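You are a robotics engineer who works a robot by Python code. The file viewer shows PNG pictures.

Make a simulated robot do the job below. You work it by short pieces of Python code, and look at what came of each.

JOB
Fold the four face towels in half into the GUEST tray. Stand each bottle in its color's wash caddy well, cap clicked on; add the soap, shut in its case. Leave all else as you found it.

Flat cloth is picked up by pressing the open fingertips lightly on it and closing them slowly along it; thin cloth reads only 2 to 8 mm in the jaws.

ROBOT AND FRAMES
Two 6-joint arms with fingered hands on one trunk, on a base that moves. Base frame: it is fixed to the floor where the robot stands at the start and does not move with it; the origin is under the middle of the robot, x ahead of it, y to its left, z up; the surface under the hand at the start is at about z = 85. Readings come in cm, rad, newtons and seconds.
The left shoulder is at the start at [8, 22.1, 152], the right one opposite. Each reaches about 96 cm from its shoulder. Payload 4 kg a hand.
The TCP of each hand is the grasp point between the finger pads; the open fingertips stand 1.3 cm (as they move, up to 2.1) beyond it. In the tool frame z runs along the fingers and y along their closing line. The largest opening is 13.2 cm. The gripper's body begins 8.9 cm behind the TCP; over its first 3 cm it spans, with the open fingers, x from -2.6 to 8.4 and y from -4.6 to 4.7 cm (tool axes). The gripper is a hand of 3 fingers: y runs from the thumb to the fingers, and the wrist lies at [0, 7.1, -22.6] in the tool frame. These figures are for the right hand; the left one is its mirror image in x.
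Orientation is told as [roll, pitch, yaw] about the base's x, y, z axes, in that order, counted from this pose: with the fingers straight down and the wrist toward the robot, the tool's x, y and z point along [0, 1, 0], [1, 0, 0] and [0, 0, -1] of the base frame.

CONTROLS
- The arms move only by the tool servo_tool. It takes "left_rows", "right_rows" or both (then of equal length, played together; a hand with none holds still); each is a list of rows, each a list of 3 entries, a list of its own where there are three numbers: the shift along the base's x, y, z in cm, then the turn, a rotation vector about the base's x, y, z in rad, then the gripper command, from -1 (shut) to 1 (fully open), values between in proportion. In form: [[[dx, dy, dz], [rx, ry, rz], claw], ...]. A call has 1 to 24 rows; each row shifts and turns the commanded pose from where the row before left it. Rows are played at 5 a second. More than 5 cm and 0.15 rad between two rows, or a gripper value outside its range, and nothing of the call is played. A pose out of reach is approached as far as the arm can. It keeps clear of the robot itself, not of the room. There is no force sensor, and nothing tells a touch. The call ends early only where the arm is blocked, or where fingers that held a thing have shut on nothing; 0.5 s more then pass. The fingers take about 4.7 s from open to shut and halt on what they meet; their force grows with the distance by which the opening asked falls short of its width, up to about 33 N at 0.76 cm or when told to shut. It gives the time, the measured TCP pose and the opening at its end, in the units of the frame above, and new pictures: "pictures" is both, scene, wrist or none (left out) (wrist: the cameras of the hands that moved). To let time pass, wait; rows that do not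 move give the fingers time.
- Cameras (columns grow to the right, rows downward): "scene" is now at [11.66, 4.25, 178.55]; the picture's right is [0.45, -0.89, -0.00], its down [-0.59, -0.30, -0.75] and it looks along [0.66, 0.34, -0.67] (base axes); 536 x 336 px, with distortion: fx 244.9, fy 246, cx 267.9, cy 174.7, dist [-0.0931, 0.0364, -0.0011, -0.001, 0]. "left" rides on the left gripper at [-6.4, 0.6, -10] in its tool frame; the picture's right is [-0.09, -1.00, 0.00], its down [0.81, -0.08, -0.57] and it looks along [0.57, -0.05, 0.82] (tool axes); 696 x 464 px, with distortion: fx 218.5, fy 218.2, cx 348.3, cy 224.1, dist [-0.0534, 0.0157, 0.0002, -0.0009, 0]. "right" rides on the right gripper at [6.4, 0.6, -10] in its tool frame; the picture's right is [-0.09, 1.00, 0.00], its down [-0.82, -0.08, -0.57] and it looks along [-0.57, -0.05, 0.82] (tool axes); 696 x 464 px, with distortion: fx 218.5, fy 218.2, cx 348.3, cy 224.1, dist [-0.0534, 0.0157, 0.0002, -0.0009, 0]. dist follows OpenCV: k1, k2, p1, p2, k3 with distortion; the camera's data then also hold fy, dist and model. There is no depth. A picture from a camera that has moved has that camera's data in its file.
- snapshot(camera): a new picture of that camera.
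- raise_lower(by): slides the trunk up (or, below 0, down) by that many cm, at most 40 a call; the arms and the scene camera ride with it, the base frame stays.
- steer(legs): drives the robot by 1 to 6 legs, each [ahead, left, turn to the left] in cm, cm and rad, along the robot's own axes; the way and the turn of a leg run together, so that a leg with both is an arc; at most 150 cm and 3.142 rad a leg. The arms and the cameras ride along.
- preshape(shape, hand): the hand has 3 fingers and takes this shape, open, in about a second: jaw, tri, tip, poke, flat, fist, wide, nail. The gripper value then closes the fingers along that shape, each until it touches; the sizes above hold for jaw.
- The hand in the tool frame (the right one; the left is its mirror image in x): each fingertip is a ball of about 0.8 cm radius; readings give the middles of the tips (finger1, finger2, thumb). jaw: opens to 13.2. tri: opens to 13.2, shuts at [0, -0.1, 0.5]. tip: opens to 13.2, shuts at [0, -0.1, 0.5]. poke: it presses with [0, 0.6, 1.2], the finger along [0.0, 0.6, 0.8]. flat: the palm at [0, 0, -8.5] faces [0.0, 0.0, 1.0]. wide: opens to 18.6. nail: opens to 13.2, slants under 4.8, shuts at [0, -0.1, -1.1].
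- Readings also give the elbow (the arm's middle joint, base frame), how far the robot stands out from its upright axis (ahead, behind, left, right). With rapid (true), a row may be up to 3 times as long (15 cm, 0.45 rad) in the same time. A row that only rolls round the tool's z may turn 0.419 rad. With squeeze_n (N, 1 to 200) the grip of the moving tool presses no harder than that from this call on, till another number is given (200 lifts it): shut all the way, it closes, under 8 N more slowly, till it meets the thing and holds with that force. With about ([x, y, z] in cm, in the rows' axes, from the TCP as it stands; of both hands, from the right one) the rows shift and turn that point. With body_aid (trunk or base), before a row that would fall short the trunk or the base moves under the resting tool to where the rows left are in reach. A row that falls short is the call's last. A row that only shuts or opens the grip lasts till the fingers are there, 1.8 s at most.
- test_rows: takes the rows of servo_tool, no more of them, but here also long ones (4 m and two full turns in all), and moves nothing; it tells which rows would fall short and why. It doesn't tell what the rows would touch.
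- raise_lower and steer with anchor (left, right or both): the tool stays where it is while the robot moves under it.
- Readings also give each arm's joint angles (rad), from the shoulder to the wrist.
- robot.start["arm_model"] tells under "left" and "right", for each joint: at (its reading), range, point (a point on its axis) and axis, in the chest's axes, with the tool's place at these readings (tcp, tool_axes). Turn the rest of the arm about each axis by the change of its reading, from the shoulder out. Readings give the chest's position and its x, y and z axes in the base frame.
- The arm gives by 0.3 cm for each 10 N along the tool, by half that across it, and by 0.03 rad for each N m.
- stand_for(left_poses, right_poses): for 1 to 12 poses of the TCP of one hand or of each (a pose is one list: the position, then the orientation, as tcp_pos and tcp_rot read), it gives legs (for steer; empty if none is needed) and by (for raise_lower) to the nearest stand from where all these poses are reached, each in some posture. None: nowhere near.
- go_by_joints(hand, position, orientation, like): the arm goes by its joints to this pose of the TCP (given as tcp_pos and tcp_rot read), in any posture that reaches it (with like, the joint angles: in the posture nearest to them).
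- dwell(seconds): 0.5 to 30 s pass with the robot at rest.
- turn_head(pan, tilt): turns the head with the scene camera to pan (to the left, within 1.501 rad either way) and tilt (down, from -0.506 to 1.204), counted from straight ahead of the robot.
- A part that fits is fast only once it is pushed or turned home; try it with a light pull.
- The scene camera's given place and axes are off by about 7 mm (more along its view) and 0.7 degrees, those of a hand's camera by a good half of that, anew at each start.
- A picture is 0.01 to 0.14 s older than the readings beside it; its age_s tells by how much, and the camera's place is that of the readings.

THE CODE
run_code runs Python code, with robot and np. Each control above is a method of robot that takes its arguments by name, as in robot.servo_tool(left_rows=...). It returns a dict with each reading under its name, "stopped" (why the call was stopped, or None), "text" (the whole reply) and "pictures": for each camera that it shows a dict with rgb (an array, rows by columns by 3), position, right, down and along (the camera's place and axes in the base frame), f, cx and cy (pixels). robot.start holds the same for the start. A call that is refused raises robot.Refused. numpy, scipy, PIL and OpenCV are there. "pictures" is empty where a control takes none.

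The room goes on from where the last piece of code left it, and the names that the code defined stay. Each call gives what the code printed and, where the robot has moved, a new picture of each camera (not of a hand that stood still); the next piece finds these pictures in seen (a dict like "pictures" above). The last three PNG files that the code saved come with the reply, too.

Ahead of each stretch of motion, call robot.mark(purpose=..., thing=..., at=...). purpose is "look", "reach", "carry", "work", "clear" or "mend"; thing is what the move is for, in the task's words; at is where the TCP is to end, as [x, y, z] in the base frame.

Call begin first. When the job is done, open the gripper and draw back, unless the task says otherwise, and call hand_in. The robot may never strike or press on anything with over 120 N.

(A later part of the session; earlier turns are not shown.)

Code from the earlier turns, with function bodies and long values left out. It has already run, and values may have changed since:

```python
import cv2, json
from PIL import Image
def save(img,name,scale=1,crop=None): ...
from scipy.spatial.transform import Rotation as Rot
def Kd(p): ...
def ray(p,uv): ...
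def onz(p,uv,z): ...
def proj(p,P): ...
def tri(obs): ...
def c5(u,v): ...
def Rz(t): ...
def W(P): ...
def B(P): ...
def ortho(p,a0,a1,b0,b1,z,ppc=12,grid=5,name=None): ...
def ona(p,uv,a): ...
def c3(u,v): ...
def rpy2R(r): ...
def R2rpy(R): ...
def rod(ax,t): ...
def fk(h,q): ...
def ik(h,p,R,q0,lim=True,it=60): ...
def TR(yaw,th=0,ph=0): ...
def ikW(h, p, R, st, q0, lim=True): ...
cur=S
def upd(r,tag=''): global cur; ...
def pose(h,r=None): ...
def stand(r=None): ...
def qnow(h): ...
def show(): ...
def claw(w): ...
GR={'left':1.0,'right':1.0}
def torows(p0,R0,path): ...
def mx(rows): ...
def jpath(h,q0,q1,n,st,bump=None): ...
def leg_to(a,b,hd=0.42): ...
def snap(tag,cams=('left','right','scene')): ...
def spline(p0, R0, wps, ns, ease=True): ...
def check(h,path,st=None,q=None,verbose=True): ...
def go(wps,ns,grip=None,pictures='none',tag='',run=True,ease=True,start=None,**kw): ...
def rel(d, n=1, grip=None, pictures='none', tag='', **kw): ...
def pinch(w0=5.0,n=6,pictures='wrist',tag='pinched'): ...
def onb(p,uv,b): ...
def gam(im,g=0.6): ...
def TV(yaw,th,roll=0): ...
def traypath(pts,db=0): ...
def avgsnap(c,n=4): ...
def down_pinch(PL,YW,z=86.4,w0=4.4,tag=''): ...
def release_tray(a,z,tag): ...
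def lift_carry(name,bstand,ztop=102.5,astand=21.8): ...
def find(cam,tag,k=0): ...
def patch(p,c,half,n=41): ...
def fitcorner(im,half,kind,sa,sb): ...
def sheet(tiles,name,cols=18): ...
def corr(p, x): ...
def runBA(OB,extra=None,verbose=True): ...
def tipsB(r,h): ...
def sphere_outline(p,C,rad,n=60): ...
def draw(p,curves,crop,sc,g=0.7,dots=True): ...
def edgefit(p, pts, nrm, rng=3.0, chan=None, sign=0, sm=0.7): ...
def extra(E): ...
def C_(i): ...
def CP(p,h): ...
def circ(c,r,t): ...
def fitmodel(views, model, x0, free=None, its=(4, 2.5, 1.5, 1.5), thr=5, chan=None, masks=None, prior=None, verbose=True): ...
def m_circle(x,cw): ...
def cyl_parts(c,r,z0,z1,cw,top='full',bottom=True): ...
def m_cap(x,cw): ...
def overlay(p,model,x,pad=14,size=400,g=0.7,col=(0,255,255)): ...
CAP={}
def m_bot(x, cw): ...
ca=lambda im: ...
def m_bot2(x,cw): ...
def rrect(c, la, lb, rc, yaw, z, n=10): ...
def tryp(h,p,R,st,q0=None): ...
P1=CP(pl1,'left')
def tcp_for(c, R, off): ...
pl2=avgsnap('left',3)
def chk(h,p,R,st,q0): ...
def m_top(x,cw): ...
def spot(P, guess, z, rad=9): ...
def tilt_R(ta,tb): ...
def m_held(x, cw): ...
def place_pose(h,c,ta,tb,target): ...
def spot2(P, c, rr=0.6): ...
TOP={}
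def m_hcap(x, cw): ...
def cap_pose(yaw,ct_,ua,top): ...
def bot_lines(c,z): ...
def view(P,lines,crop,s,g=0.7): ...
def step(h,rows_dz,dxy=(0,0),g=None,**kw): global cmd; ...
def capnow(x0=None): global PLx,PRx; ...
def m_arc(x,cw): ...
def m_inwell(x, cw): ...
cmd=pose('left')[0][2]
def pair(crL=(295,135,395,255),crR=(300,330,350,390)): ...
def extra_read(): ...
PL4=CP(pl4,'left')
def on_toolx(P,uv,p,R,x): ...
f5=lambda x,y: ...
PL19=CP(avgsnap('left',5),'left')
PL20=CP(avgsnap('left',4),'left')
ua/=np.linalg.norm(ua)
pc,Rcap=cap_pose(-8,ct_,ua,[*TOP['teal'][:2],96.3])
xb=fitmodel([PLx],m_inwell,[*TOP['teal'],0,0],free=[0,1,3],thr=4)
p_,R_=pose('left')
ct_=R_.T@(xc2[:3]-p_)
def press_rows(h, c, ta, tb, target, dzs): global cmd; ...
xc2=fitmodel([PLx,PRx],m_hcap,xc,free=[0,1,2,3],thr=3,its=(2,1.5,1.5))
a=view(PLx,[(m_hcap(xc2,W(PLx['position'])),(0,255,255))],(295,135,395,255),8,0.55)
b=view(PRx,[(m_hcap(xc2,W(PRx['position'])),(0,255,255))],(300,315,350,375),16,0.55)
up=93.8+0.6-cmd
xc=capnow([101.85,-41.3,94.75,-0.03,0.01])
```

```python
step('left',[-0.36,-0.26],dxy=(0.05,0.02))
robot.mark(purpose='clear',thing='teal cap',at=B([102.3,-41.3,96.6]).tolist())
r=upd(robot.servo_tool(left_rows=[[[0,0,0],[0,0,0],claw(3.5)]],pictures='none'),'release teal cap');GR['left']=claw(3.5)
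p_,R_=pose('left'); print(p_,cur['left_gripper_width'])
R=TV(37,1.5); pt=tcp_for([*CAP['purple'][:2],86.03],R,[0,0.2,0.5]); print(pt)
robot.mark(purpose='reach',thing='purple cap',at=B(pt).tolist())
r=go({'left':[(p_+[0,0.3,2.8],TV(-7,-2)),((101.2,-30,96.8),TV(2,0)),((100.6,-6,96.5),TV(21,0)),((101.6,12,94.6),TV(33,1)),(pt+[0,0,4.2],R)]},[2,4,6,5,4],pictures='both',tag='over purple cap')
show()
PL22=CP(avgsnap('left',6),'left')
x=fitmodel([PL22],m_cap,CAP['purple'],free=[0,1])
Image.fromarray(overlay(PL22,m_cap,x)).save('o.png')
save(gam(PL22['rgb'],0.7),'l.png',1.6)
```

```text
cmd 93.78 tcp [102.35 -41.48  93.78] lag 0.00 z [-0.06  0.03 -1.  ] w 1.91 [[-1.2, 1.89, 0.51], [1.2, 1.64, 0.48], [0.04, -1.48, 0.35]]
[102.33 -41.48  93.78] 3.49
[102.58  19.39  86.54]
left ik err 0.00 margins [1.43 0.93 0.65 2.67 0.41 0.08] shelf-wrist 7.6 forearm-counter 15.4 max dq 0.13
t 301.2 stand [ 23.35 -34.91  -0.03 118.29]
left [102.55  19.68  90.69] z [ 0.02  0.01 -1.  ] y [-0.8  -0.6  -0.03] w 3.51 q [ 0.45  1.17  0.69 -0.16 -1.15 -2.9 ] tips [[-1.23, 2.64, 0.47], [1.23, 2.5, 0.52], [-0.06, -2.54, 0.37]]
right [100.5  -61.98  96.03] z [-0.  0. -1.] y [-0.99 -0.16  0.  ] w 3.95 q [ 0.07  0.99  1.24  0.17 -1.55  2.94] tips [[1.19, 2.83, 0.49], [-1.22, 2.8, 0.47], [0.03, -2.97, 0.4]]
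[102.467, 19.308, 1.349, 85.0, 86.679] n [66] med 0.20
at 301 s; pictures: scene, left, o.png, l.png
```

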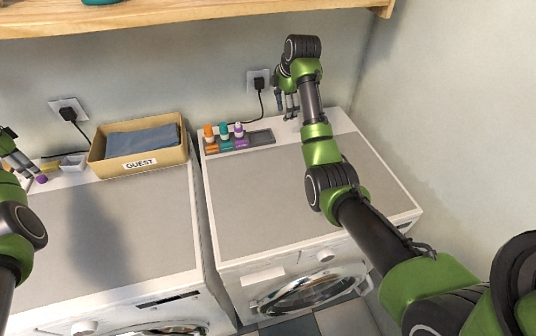

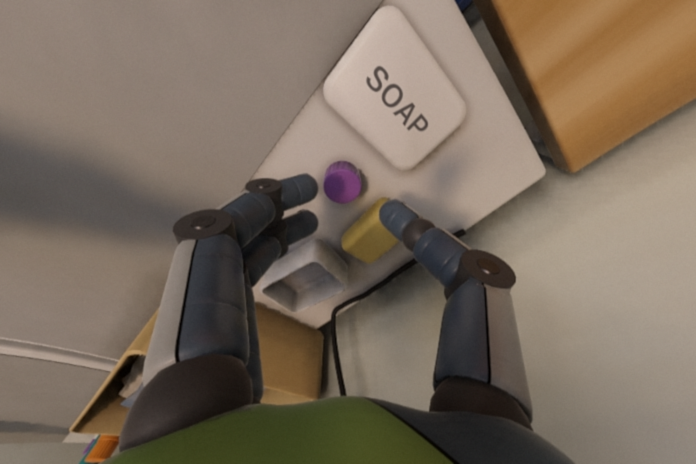

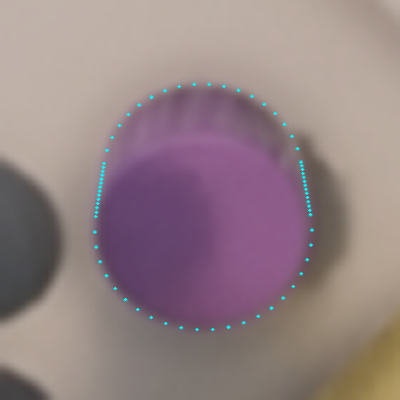

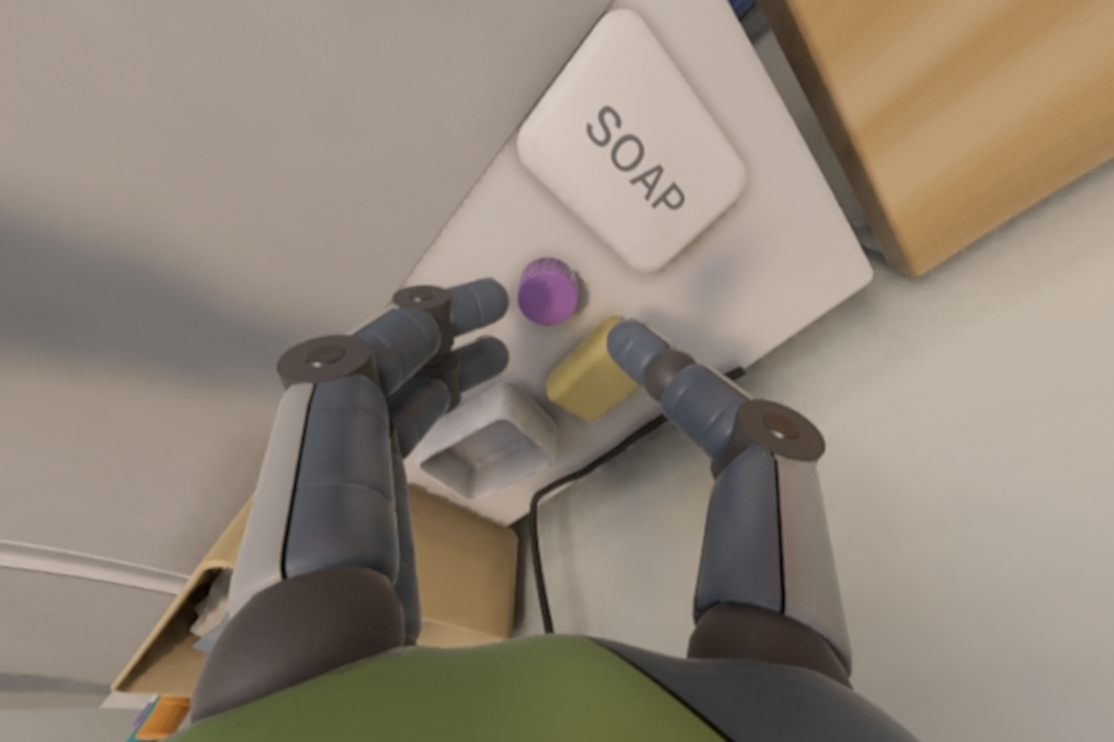

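```python
CAP['purple'][:2]=[102.46,19.30]
R=TV(37,1.5); pt=tcp_for([*CAP['purple'][:2],86.03],R,[0,0.2,0.5])
r=go({'left':[(pt+[0,0,2.3],R),(pt,R)]},[2,3],tag='at purple cap')
PL23=CP(avgsnap('left',5),'left')
x=fitmodel([PL23],m_cap,CAP['purple'],free=[0,1])
p_,R_=pose('left'); off=R_.T@(np.r_[x[:2],86.03]-p_); print(p_,'cap in tool',off,cur['left_gripper_width'])
if abs(off[0])<0.4 and abs(off[1]-0.2)<0.4:
    d=R_@np.array([off[0],off[1]-0.2,0]); d[2]=0
    rows=([[B(d*0.8).tolist(),[0,0,0],GR['left']]] if np.linalg.norm(d)>0.18 else [])+[[[0,0,0],[0,0,0],-1]]
    r=upd(robot.servo_tool(left_rows=rows,squeeze_n=30,pictures='none'),'grip purple cap');GR['left']=-1
show()
PL24=CP(avgsnap('left',4),'left')
save(gam(np.hstack([PL23['rgb'][130:330,250:480],PL24['rgb'][130:330,250:480]]),0.7),'l.png',3)
```

```text
left ik err 0.01 margins [1.43 1.   0.6  2.68 0.87 0.11] shelf-wrist 14.6 forearm-counter 21.2 max dq 0.02
[102.423, 19.312, 1.349, 85.0, 86.679] n [65] med 0.39
[102.64  19.39  86.52] cap in tool [-0.06  0.23  0.48] 3.51
t 305.1 stand [ 23.35 -34.91  -0.03 118.29]
left [102.59  19.15  86.59] z [ 0.02  0.02 -1.  ] y [-0.8  -0.6  -0.03] w 2.06 q [ 0.44  1.13  0.65 -0.18 -1.08 -2.88] tips [[-1.17, 1.89, 0.47], [1.17, 1.7, 0.5], [0.01, -1.47, 0.23]]
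right [100.5  -61.98  96.03] z [-0.  0. -1.] y [-0.99 -0.16  0.  ] w 3.95 q [ 0.07  0.99  1.24  0.17 -1.55  2.94] tips [[1.19, 2.83, 0.49], [-1.22, 2.8, 0.47], [0.03, -2.97, 0.4]]
at 305 s; pictures: scene, left, l.png
```

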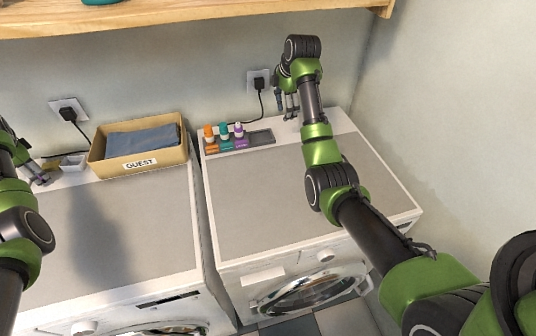

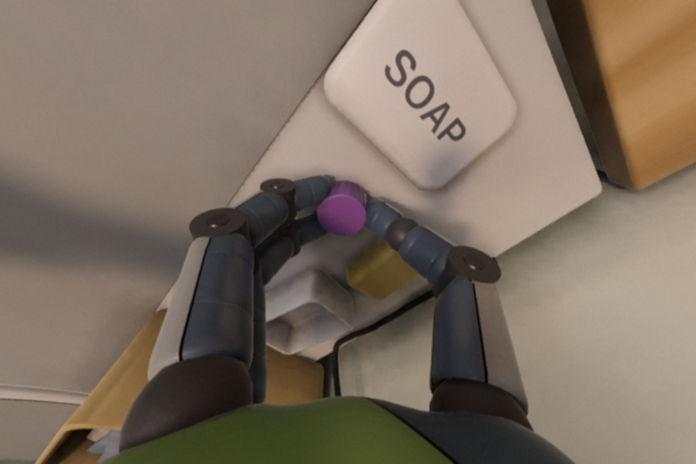

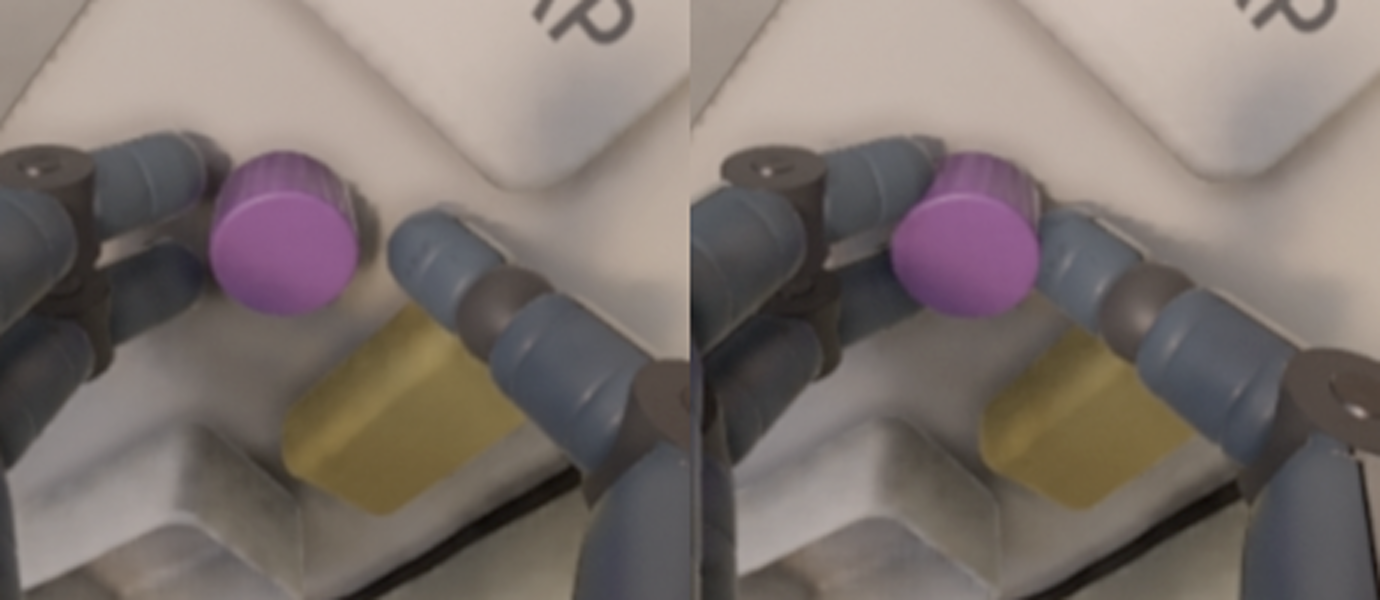

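```python
p_,R_=pose('left')
ct_=np.array([0.0,0.32,-0.25])
Rcap=Rz(np.radians(-14))@TR(180,-2.2); pc=np.array([*TOP['purple'][:2],96.3])-Rcap@ct_; print(pc)
robot.mark(purpose='carry',thing='purple cap',at=B(pc-[0,0,2.3]).tolist())
r=go({'left':[(p_+[-0.5,-0.6,4],TV(36,1.5)),((100.6,9,95.3),TV(31,1)),((100.4,-14,96.6),TV(15,0)),((101.6,-39,96.8),TV(-7,-1.5)),(pc,Rcap)]},[3,4,6,7,4],pictures='wrist',tag='purple cap over')
show()
xc=capnow(); xc2=fitmodel([PLx,PRx],m_hcap,xc,free=[0,1,2,3,4],thr=4)
print('purple top',W(onz(PRx,spot2(PRx,TOP['purple']),93.7)))
xb=fitmodel([PLx],m_inwell,[*TOP['purple'],0,0],free=[0,1,3],thr=4)
a=view(PLx,[(m_hcap(xc2,W(PLx['position'])),(0,255,255)),(m_inwell(xb,W(PLx['position'])),(255,0,255))],(295,135,395,255),8)
b=view(PRx,[(m_hcap(xc2,W(PRx['position'])),(0,255,255)),(bot_lines(TOP['purple'][:2],93.7)[:1],(255,0,255))],(300,305,350,365),16)
Image.fromarray(np.hstack([a,b])).save('o.png')
```

```text
[102.13 -46.33  96.04]
left ik err 0.01 margins [1.43 0.82 0.46 2.67 0.4  0.07] shelf-wrist 7.4 forearm-counter 15.1 max dq 0.12
t 311.2 stand [ 23.35 -34.91  -0.03 118.29]
left [102.2  -46.34  96.03] z [-0.04  0.01 -1.  ] y [-0.97  0.24  0.04] w 2.06 q [-0.43  1.33  0.54 -0.14 -1.22 -2.92] tips [[-1.16, 1.77, 0.45], [1.14, 1.6, 0.44], [0.0, -1.5, 0.32]]
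right [100.5  -62.14  95.98] z [-0.01  0.   -1.  ] y [-0.99 -0.16  0.  ] w 3.95 q [ 0.07  0.99  1.24  0.17 -1.55  2.94] tips [[1.19, 2.83, 0.49], [-1.22, 2.8, 0.47], [0.03, -2.97, 0.4]]
[101.883, -46.203, 96.283, -0.044, 0.001] n [64] med 0.28
[101.896, -46.15, 96.386, -0.036, -0.009] n [61, 57] med 0.30
purple top [[101.9  -46.29  93.7 ]]
[101.882, -46.245, 93.7, -0.021, 0.0] n [32] med 0.13
at 311 s; pictures: scene, left, o.png
```

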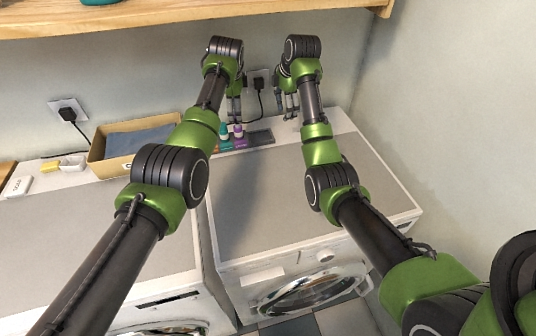

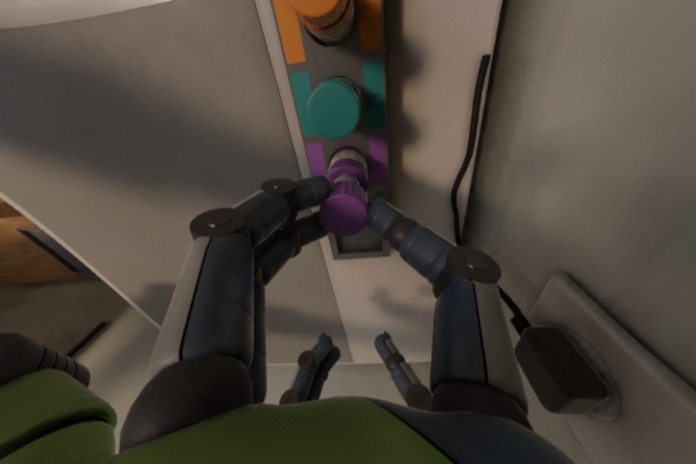

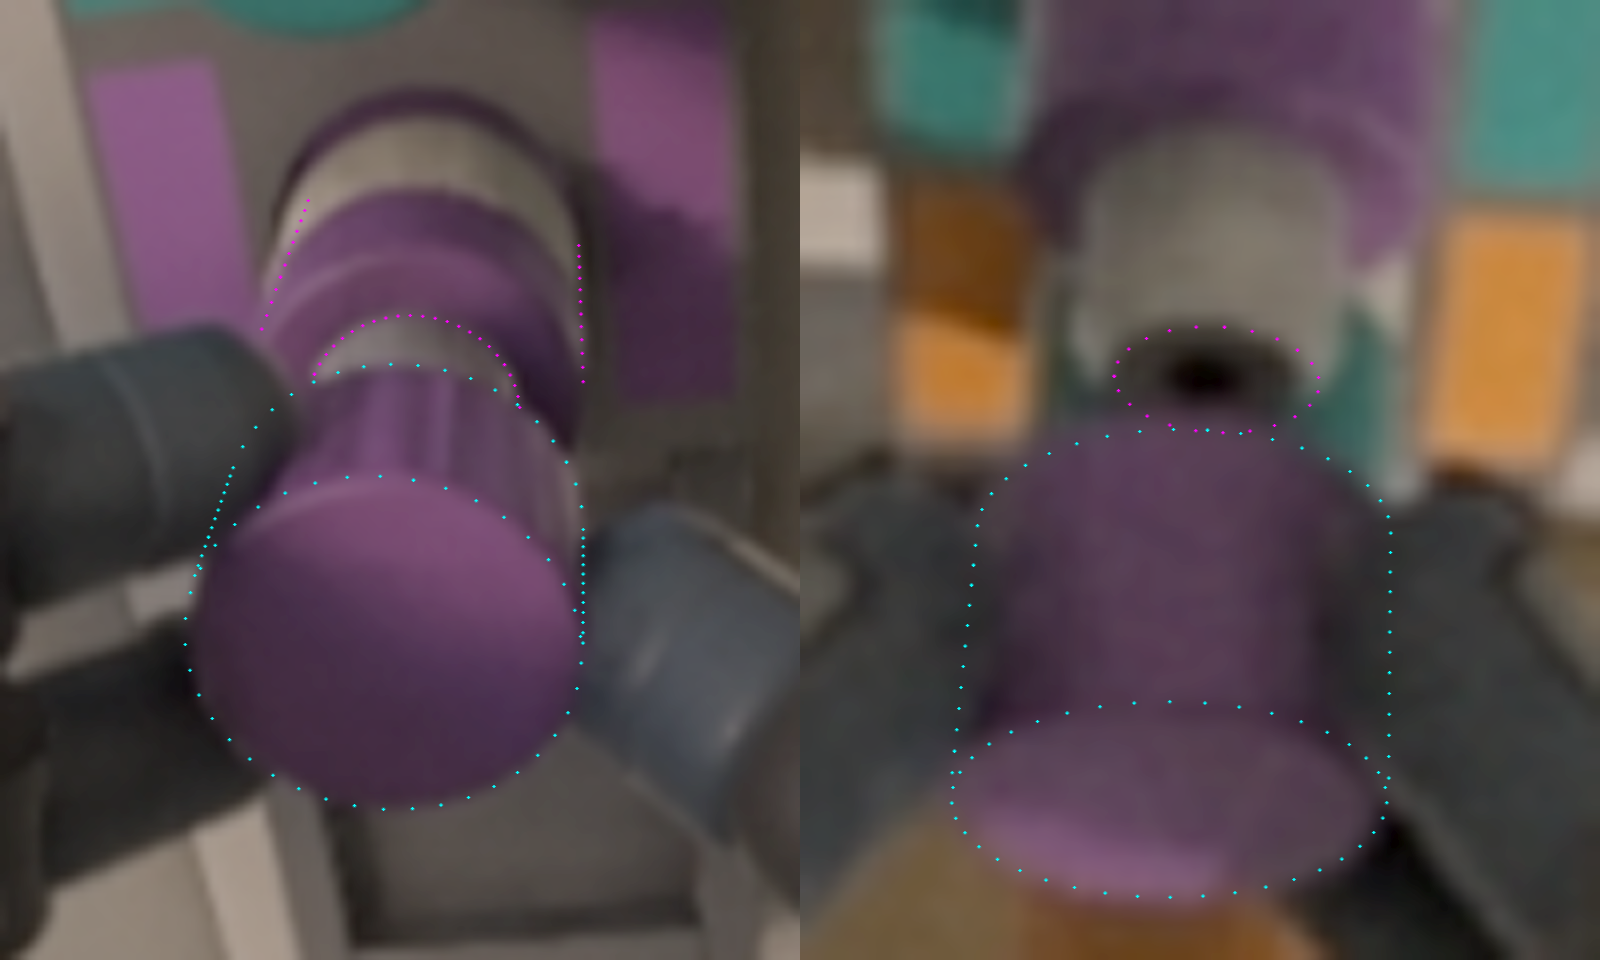

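```python
robot.mark(purpose='work',thing='purple cap',at=B([102.2,-46.45,93.6]).tolist())
press_rows('left',xc2[:3],-0.008,0.0,[101.88,-46.26],[-0.3,-0.58,-0.7,-0.6,-0.55,-0.5,-0.45,-0.4,-0.3,0])
xc=capnow([101.85,-46.3,94.1,-0.04,0.01])
PLa,PRa=PLx,PRx
up=93.78+0.6-cmd
step('left',[up*0.4,up*0.35,up*0.25],dxy=(0.08,0))
xc=capnow([101.85,-46.3,94.7,-0.04,0.01])
pair(crR=(300,295,350,355))
```

```text
cmd 91.65 tcp [102.25 -46.46  93.53] lag 1.88 z [-0.03  0.01 -1.  ] w 2.33 [[-1.16, 1.77, 0.45], [1.28, 1.7, 0.39], [0.03, -1.48, 0.23]]
[101.849, -46.332, 94.054, -0.032, 0.008] n [62] med 0.19
cmd 94.38 tcp [102.29 -46.45  94.32] lag -0.06 z [-0.04  0.01 -1.  ] w 2.23 [[-1.21, 1.93, 0.38], [1.24, 1.89, 0.57], [0.03, -1.48, 0.23]]
[101.85, -46.295, 94.632, -0.054, 0.014] n [64] med 0.31
at 315 s; pictures: scene, left, o.png
```

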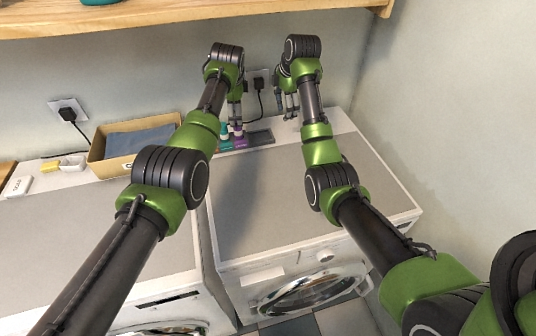

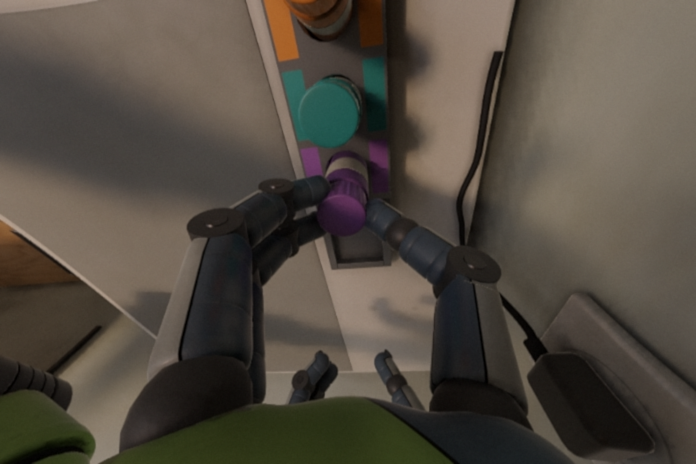

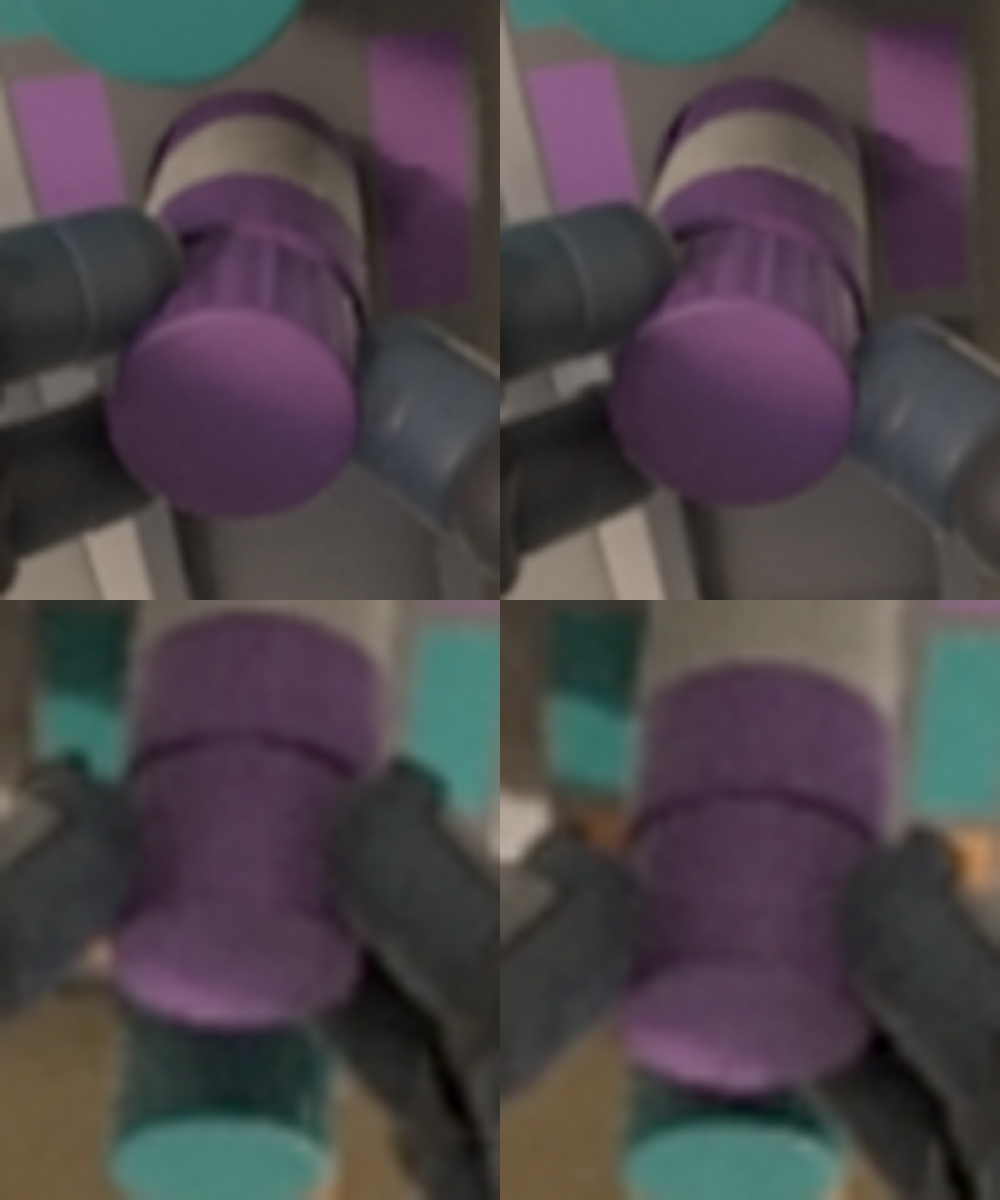

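```python
from scipy.spatial import ConvexHull
def rr_pts(c,la,lb,rc,yaw,z,k=7):
    P=[]
    for i,(sa,sb) in enumerate(((1,1),(-1,1),(-1,-1),(1,-1))):
        t=np.linspace(i*np.pi/2,(i+1)*np.pi/2,k);P.append(np.array([sa*(la/2-rc),sb*(lb/2-rc)])+rc*np.c_[np.cos(t),np.sin(t)])
    P=np.vstack(P)@Rz(np.radians(yaw))[:2,:2].T+np.array(c[:2]);return np.c_[P,np.full(len(P),z)]
def box_pts(c,la,lb,rc,yaw,z0,z1,rt,rb=0):
    L=[]
    for t in np.linspace(0,np.pi/2,5):
        i=rt*(1-np.cos(t));L.append(rr_pts(c,la-2*i,lb-2*i,max(rc-i,0.01),yaw,z1-rt+rt*np.sin(t)))
        i=rb*(1-np.cos(t));L.append(rr_pts(c,la-2*i,lb-2*i,max(rc-i,0.01),yaw,z0+rb-rb*np.sin(t)))
    return np.vstack(L)
def silh(P,cw,M=100):
    c=P.mean(0);v=c-cw;v/=np.linalg.norm(v);e1=np.cross(v,[0.3,0.2,1.]);e1/=np.linalg.norm(e1);e2=np.cross(v,e1)
    d=P-cw;q=np.c_[d@e1,d@e2]/(d@v)[:,None];h=ConvexHull(q);eq=h.equations
    t=np.linspace(0,2*np.pi,M,endpoint=False);D=np.c_[np.cos(t),np.sin(t)];den=D@eq[:,:2].T
    s=np.where(den>1e-9,-eq[:,2]/np.maximum(den,1e-9),np.inf).min(1);Q=D*s[:,None]
    return cw+np.linalg.norm(c-cw)*(v+Q[:,:1]*e1+Q[:,1:]*e2)
def m_lid(x,cw):  # a,b,yaw,la,lb,rc,top,rt,z0
    return [silh(box_pts(x[:2],x[3],x[4],x[5],x[2],x[8],x[6],x[7]),cw)]
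def m_soap(x,cw): return [silh(box_pts(x[:2],x[3],x[4],x[5],x[2],x[8],x[6],x[7],x[7]),cw)]
def handmask(P):
    g=P['rgb'].astype(float); dark=(g.mean(2)<75)|((g[...,2]>g[...,0]+2)&(g.mean(2)<135))
    dark=cv2.morphologyEx(dark.astype(np.uint8),cv2.MORPH_OPEN,np.ones((7,7)));dark=cv2.dilate(dark,np.ones((9,9)))>0
    return lambda U:~dark[np.clip(U[:,1].round().astype(int),0,463),np.clip(U[:,0].round().astype(int),0,695)]
P2_=CP(pl2,'left')
V=[P1,P2_,PL4,PL22,PL23,PL19]
xl=fitmodel(V,m_lid,[101.5,25.7,0,7.8,5.5,0.9,86.3,0.3,85],free=[0,1,2,3,4,5,6,7],masks=[handmask(p) for p in V],thr=3)
def ov(P,model,x,size=400,g=0.7,pad=12):
    U=proj(P,B(np.vstack(model(x,W(P['position'])))));c=(U.min(0)+U.max(0))/2;h=int(min(np.max(U.max(0)-U.min(0))/2+pad,230))
    x0=int(np.clip(c[0]-h,0,P['rgb'].shape[1]-2*h));y0=int(np.clip(c[1]-h,0,P['rgb'].shape[0]-2*h))
    return cv2.resize(draw(P,[(U,(0,255,255))],np.array((x0,y0,x0+2*h,y0+2*h)),size/(2*h),g),(size,size))
def grid_(ims,n,name):
    while len(ims)%n: ims.append(np.zeros_like(ims[0]))
    Image.fromarray(np.vstack([np.hstack(ims[i:i+n]) for i in range(0,len(ims),n)])).save(name)
grid_([ov(p,m_lid,xl,480) for p in V],3,'lid.png')
V=[P1,P2_,PL4,PL22,PL19,PL20]
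xs=fitmodel(V,m_soap,[108,18.2,2,3.3,5.4,0.6,86.9,0.45,85],free=[0,1,2,3,4,5,6,7],masks=[handmask(p) for p in V],thr=3)
grid_([ov(p,m_soap,xs,400) for p in V],3,'soap.png')
```

```text
[101.387, 25.537, 0.391, 7.925, 5.744, 0.981, 86.518, 0.665, 85.0] n [44, 40, 98, 99, 81, 20] med 0.24
[107.829, 17.973, 3.761, 3.099, 5.233, 0.336, 86.885, 0.202, 85.0] n [22, 29, 50, 4, 58, 64] med 0.22
at 315 s; pictures: lid.png, soap.png
```

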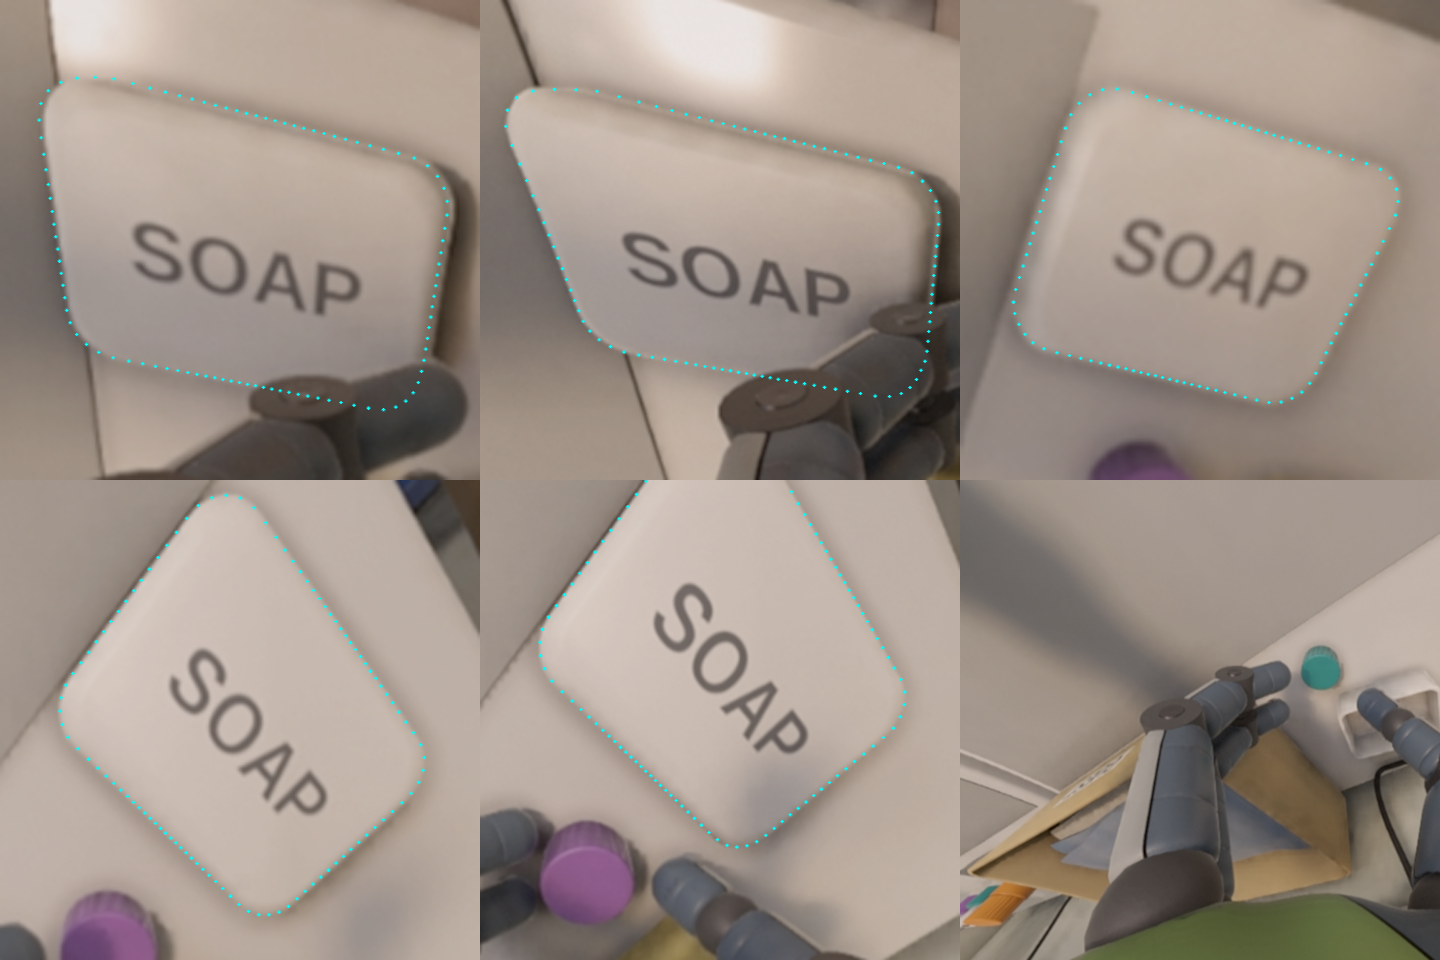

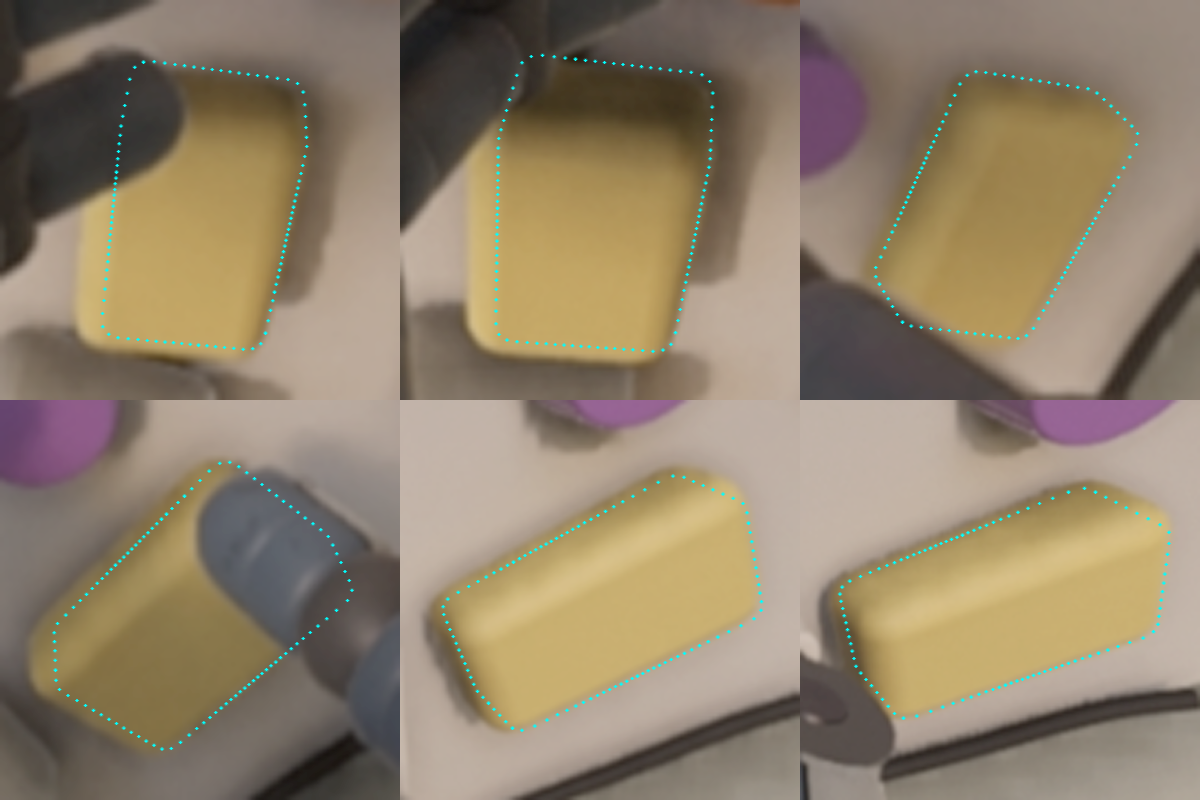

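```python
def chroma(P):
    g=P['rgb'].astype(float); c=np.clip(((g[...,0]+g[...,1])/2-g[...,2])/(g.mean(2)+10)*400,0,255).astype(np.uint8)
    q=dict(P); q['rgb']=np.dstack([c]*3); return q
def handmask2(P):
    g=P['rgb'].astype(float); dark=(g[...,2]>g[...,0]-9)&(g.mean(2)<135)
    dark=cv2.morphologyEx(dark.astype(np.uint8),cv2.MORPH_OPEN,np.ones((5,5)));dark=cv2.dilate(dark,np.ones((9,9)))>0
    return lambda U:~dark[np.clip(U[:,1].round().astype(int),0,463),np.clip(U[:,0].round().astype(int),0,695)]
V=[P1,P2_,PL4,PL22,PL19,PL20]
xs=fitmodel([chroma(p) for p in V],m_soap,[107.65,17.9,3,3.6,5.6,0.6,86.9,0.55,85],free=[0,1,2,3,4,5,6,7],masks=[handmask2(p) for p in V],thr=6,its=(5,3,2,1.5))
grid_([ov(p,m_soap,xs,400) for p in V],3,'soap.png')
def m_rimin(x,cw): return [rrect(x[:2],x[3],x[4],x[5],x[2],x[6],n=14)]
V=[P1,PL4,PL19,PL22,PL20,PL23]
xi=fitmodel(V,m_rimin,[106.1,9.6,-11,4.35,6.55,0.3,87.9],free=[0,1,2,3,4,6],masks=[handmask(p) for p in V],thr=4,its=(2.5,1.5,1.5,1))
def m_caseall(x,cw): return m_rimin(x,cw)+[rrect(x[:2],x[3]+0.6,x[4]+0.6,0.6,x[2],x[6],n=8),rrect(x[:2],x[3]+0.6,x[4]+0.6,0.6,x[2],85,n=8)]
grid_([ov(p,m_caseall,xi,520,g=0.9) for p in V],3,'case.png')
```

```text
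[107.608, 17.813, 3.525, 3.629, 5.716, 0.704, 87.085, 0.689, 85.0] n [62, 61, 85, 72, 100, 96] med 0.18
[106.103, 9.73, -11.827, 4.315, 6.602, 0.3, 87.907] n [13, 34, 31, 22, 0, 9] med 0.21
at 315 s; pictures: soap.png, case.png
```

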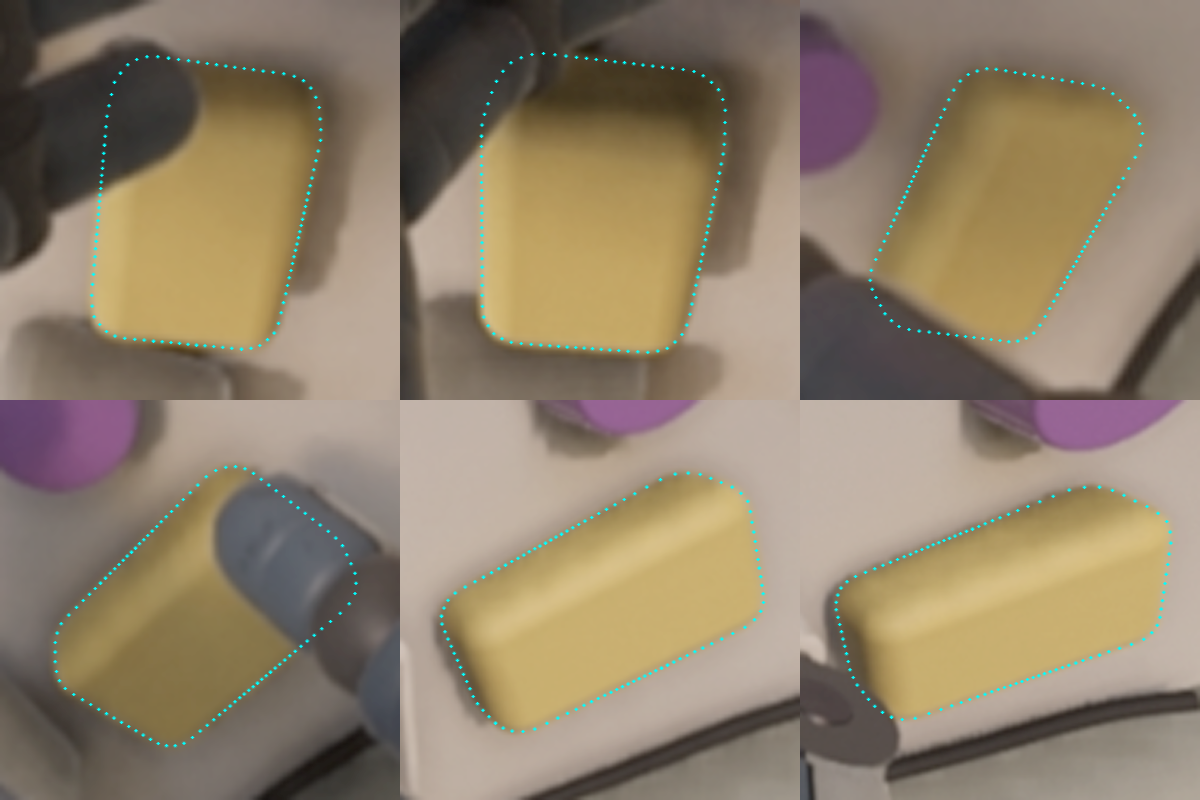

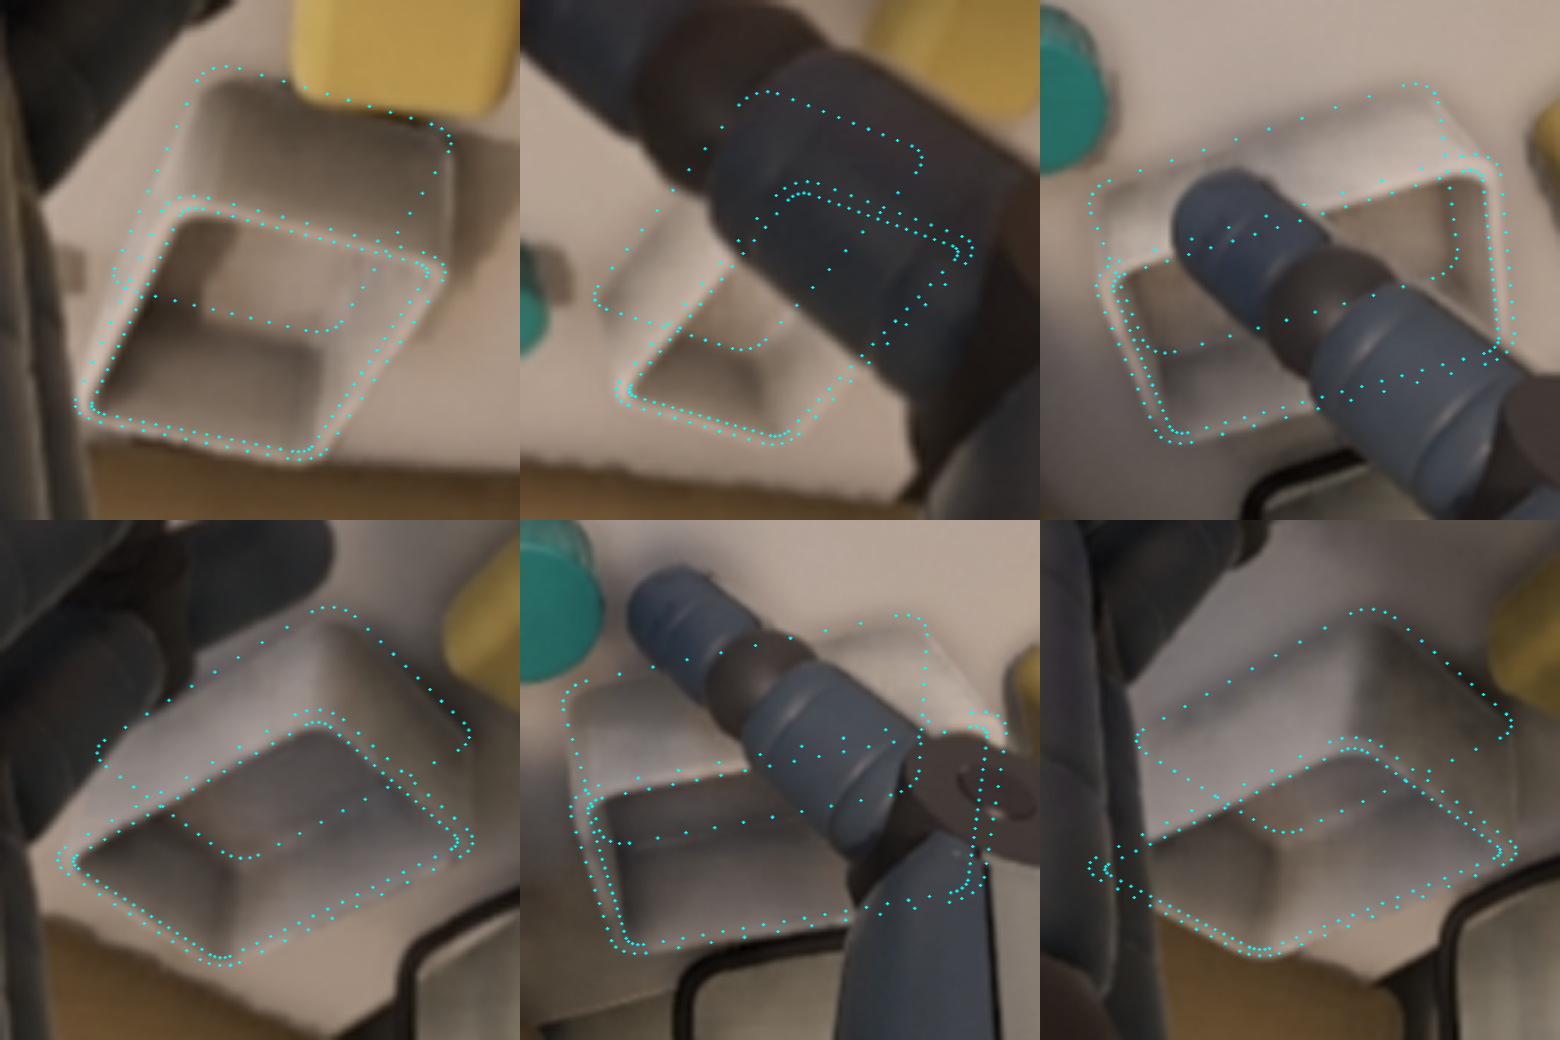

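```python
def polymask(polys):
    m=np.zeros((464,696),np.uint8)
    for pl_ in polys: cv2.fillPoly(m,[np.array(pl_,np.int32)],1)
    return lambda U:m[np.clip(U[:,1].round().astype(int),0,463),np.clip(U[:,0].round().astype(int),0,695)]==0
THUMB=[(362,205),(380,192),(410,200),(480,245),(520,255),(560,464),(425,464),(430,285),(385,245),(362,225)]
FING=[(100,464),(170,205),(250,172),(325,168),(338,190),(325,240),(275,285),(268,464)]
hm=polymask([THUMB,FING])
V=[P1,PL4,PL19,PL22,PL20,PL23]
xi=fitmodel(V,m_rimin,[106.1,9.62,-11.8,4.25,6.4,0.3,87.95],free=[0,1,2,3,4,5,6],masks=[hm]*6,thr=4,its=(2.5,1.5,1.5,1))
def m_caseall(x,cw): return m_rimin(x,cw)+[rrect(x[:2],x[3]+0.6,x[4]+0.6,0.6,x[2],x[6],n=8),rrect(x[:2],x[3]+0.6,x[4]+0.6,0.6,x[2],85,n=8)]
grid_([ov(p,m_caseall,xi,520,g=0.9) for p in V],3,'case.png')
q0=qnow('right')
def m2(p,R,st):
    q,e,pts=ikW('right',np.array(p,float)+[0,0,0.55],R,st,q0); return 'e%.1f el%.2f j7 %.2f'%(e,q[2],3-abs(q[5]))
for cz in (118.3,113):
  for a,b in ((25.5,55),(25.5,58),(25.5,61),(25.5,64),(26.5,62),(27.5,64)):
    st=(a,b,-0.028,cz)
    print(cz,a,b,'| soap',m2((107.6,17.8,86.5),TV(3.5,0),st),'| soap3',m2((107.6,17.8,86.5),TV(3.5,3),st),'| lid',m2((101.4,25.5,86.3),TV(90,0),st),'| case',m2((106.1,9.6,88),TV(-11.8,0),st),'| hi',m2((106.1,9.6,91),TV(-11.8,0),st))
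```

```text
[106.093, 9.718, -12.046, 4.319, 6.626, 0.632, 87.911] n [20, 35, 38, 48, 21, 34] med 0.18
118.3 25.5 55 | soap e0.0 el0.73 j7 0.16 | soap3 e0.0 el0.84 j7 0.16 | lid e0.0 el0.66 j7 1.45 | case e0.4 el0.71 j7 -0.00 | hi e0.5 el0.74 j7 -0.00
118.3 25.5 58 | soap e0.0 el0.65 j7 0.22 | soap3 e0.0 el0.77 j7 0.22 | lid e0.0 el0.57 j7 1.51 | case e0.0 el0.58 j7 0.03 | hi e0.0 el0.62 j7 0.02
118.3 25.5 61 | soap e0.0 el0.52 j7 0.28 | soap3 e0.0 el0.67 j7 0.27 | lid e0.0 el0.40 j7 1.60 | case e0.0 el0.33 j7 0.09 | hi e0.0 el0.41 j7 0.08
118.3 25.5 64 | soap e0.1 el0.21 j7 0.38 | soap3 e0.0 el0.53 j7 0.34 | lid e0.7 el0.28 j7 1.68 | case e0.8 el0.03 j7 0.19 | hi e0.9 el0.03 j7 0.17
118.3 26.5 62 | soap e0.0 el0.62 j7 0.28 | soap3 e0.0 el0.74 j7 0.28 | lid e0.0 el0.54 j7 1.57 | case e0.0 el0.48 j7 0.10 | hi e0.0 el0.53 j7 0.09
118.3 27.5 64 | soap e0.0 el0.65 j7 0.31 | soap3 e0.0 el0.77 j7 0.31 | lid e0.0 el0.59 j7 1.57 | case e0.0 el0.49 j7 0.14 | hi e0.0 el0.54 j7 0.12
113 25.5 55 | soap e0.0 el0.78 j7 0.14 | soap3 e0.0 el0.88 j7 0.14 | lid e0.0 el0.72 j7 1.37 | case e0.6 el0.75 j7 -0.00 | hi e0.7 el0.75 j7 -0.00
113 25.5 58 | soap e0.0 el0.70 j7 0.19 | soap3 e0.0 el0.81 j7 0.19 | lid e0.0 el0.63 j7 1.43 | case e0.0 el0.63 j7 0.02 | hi e0.0 el0.63 j7 0.01
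113 25.5 61 | soap e0.0 el0.59 j7 0.25 | soap3 e0.0 el0.73 j7 0.24 | lid e0.0 el0.51 j7 1.51 | case e0.0 el0.44 j7 0.07 | hi e0.0 el0.44 j7 0.07
113 25.5 64 | soap e0.0 el0.41 j7 0.32 | soap3 e0.0 el0.61 j7 0.30 | lid e0.1 el0.21 j7 1.65 | case e0.8 el0.03 j7 0.16 | hi e0.7 el0.03 j7 0.15
113 26.5 62 | soap e0.0 el0.68 j7 0.25 | soap3 e0.0 el0.79 j7 0.25 | lid e0.0 el0.61 j7 1.49 | case e0.0 el0.54 j7 0.08 | hi e0.0 el0.55 j7 0.08
113 27.5 64 | soap e0.0 el0.71 j7 0.28 | soap3 e0.0 el0.82 j7 0.28 | lid e0.1 el0.65 j7 1.50 | case e0.0 el0.55 j7 0.12 | hi e0.0 el0.56 j7 0.11
at 315 s; pictures: case.png
```

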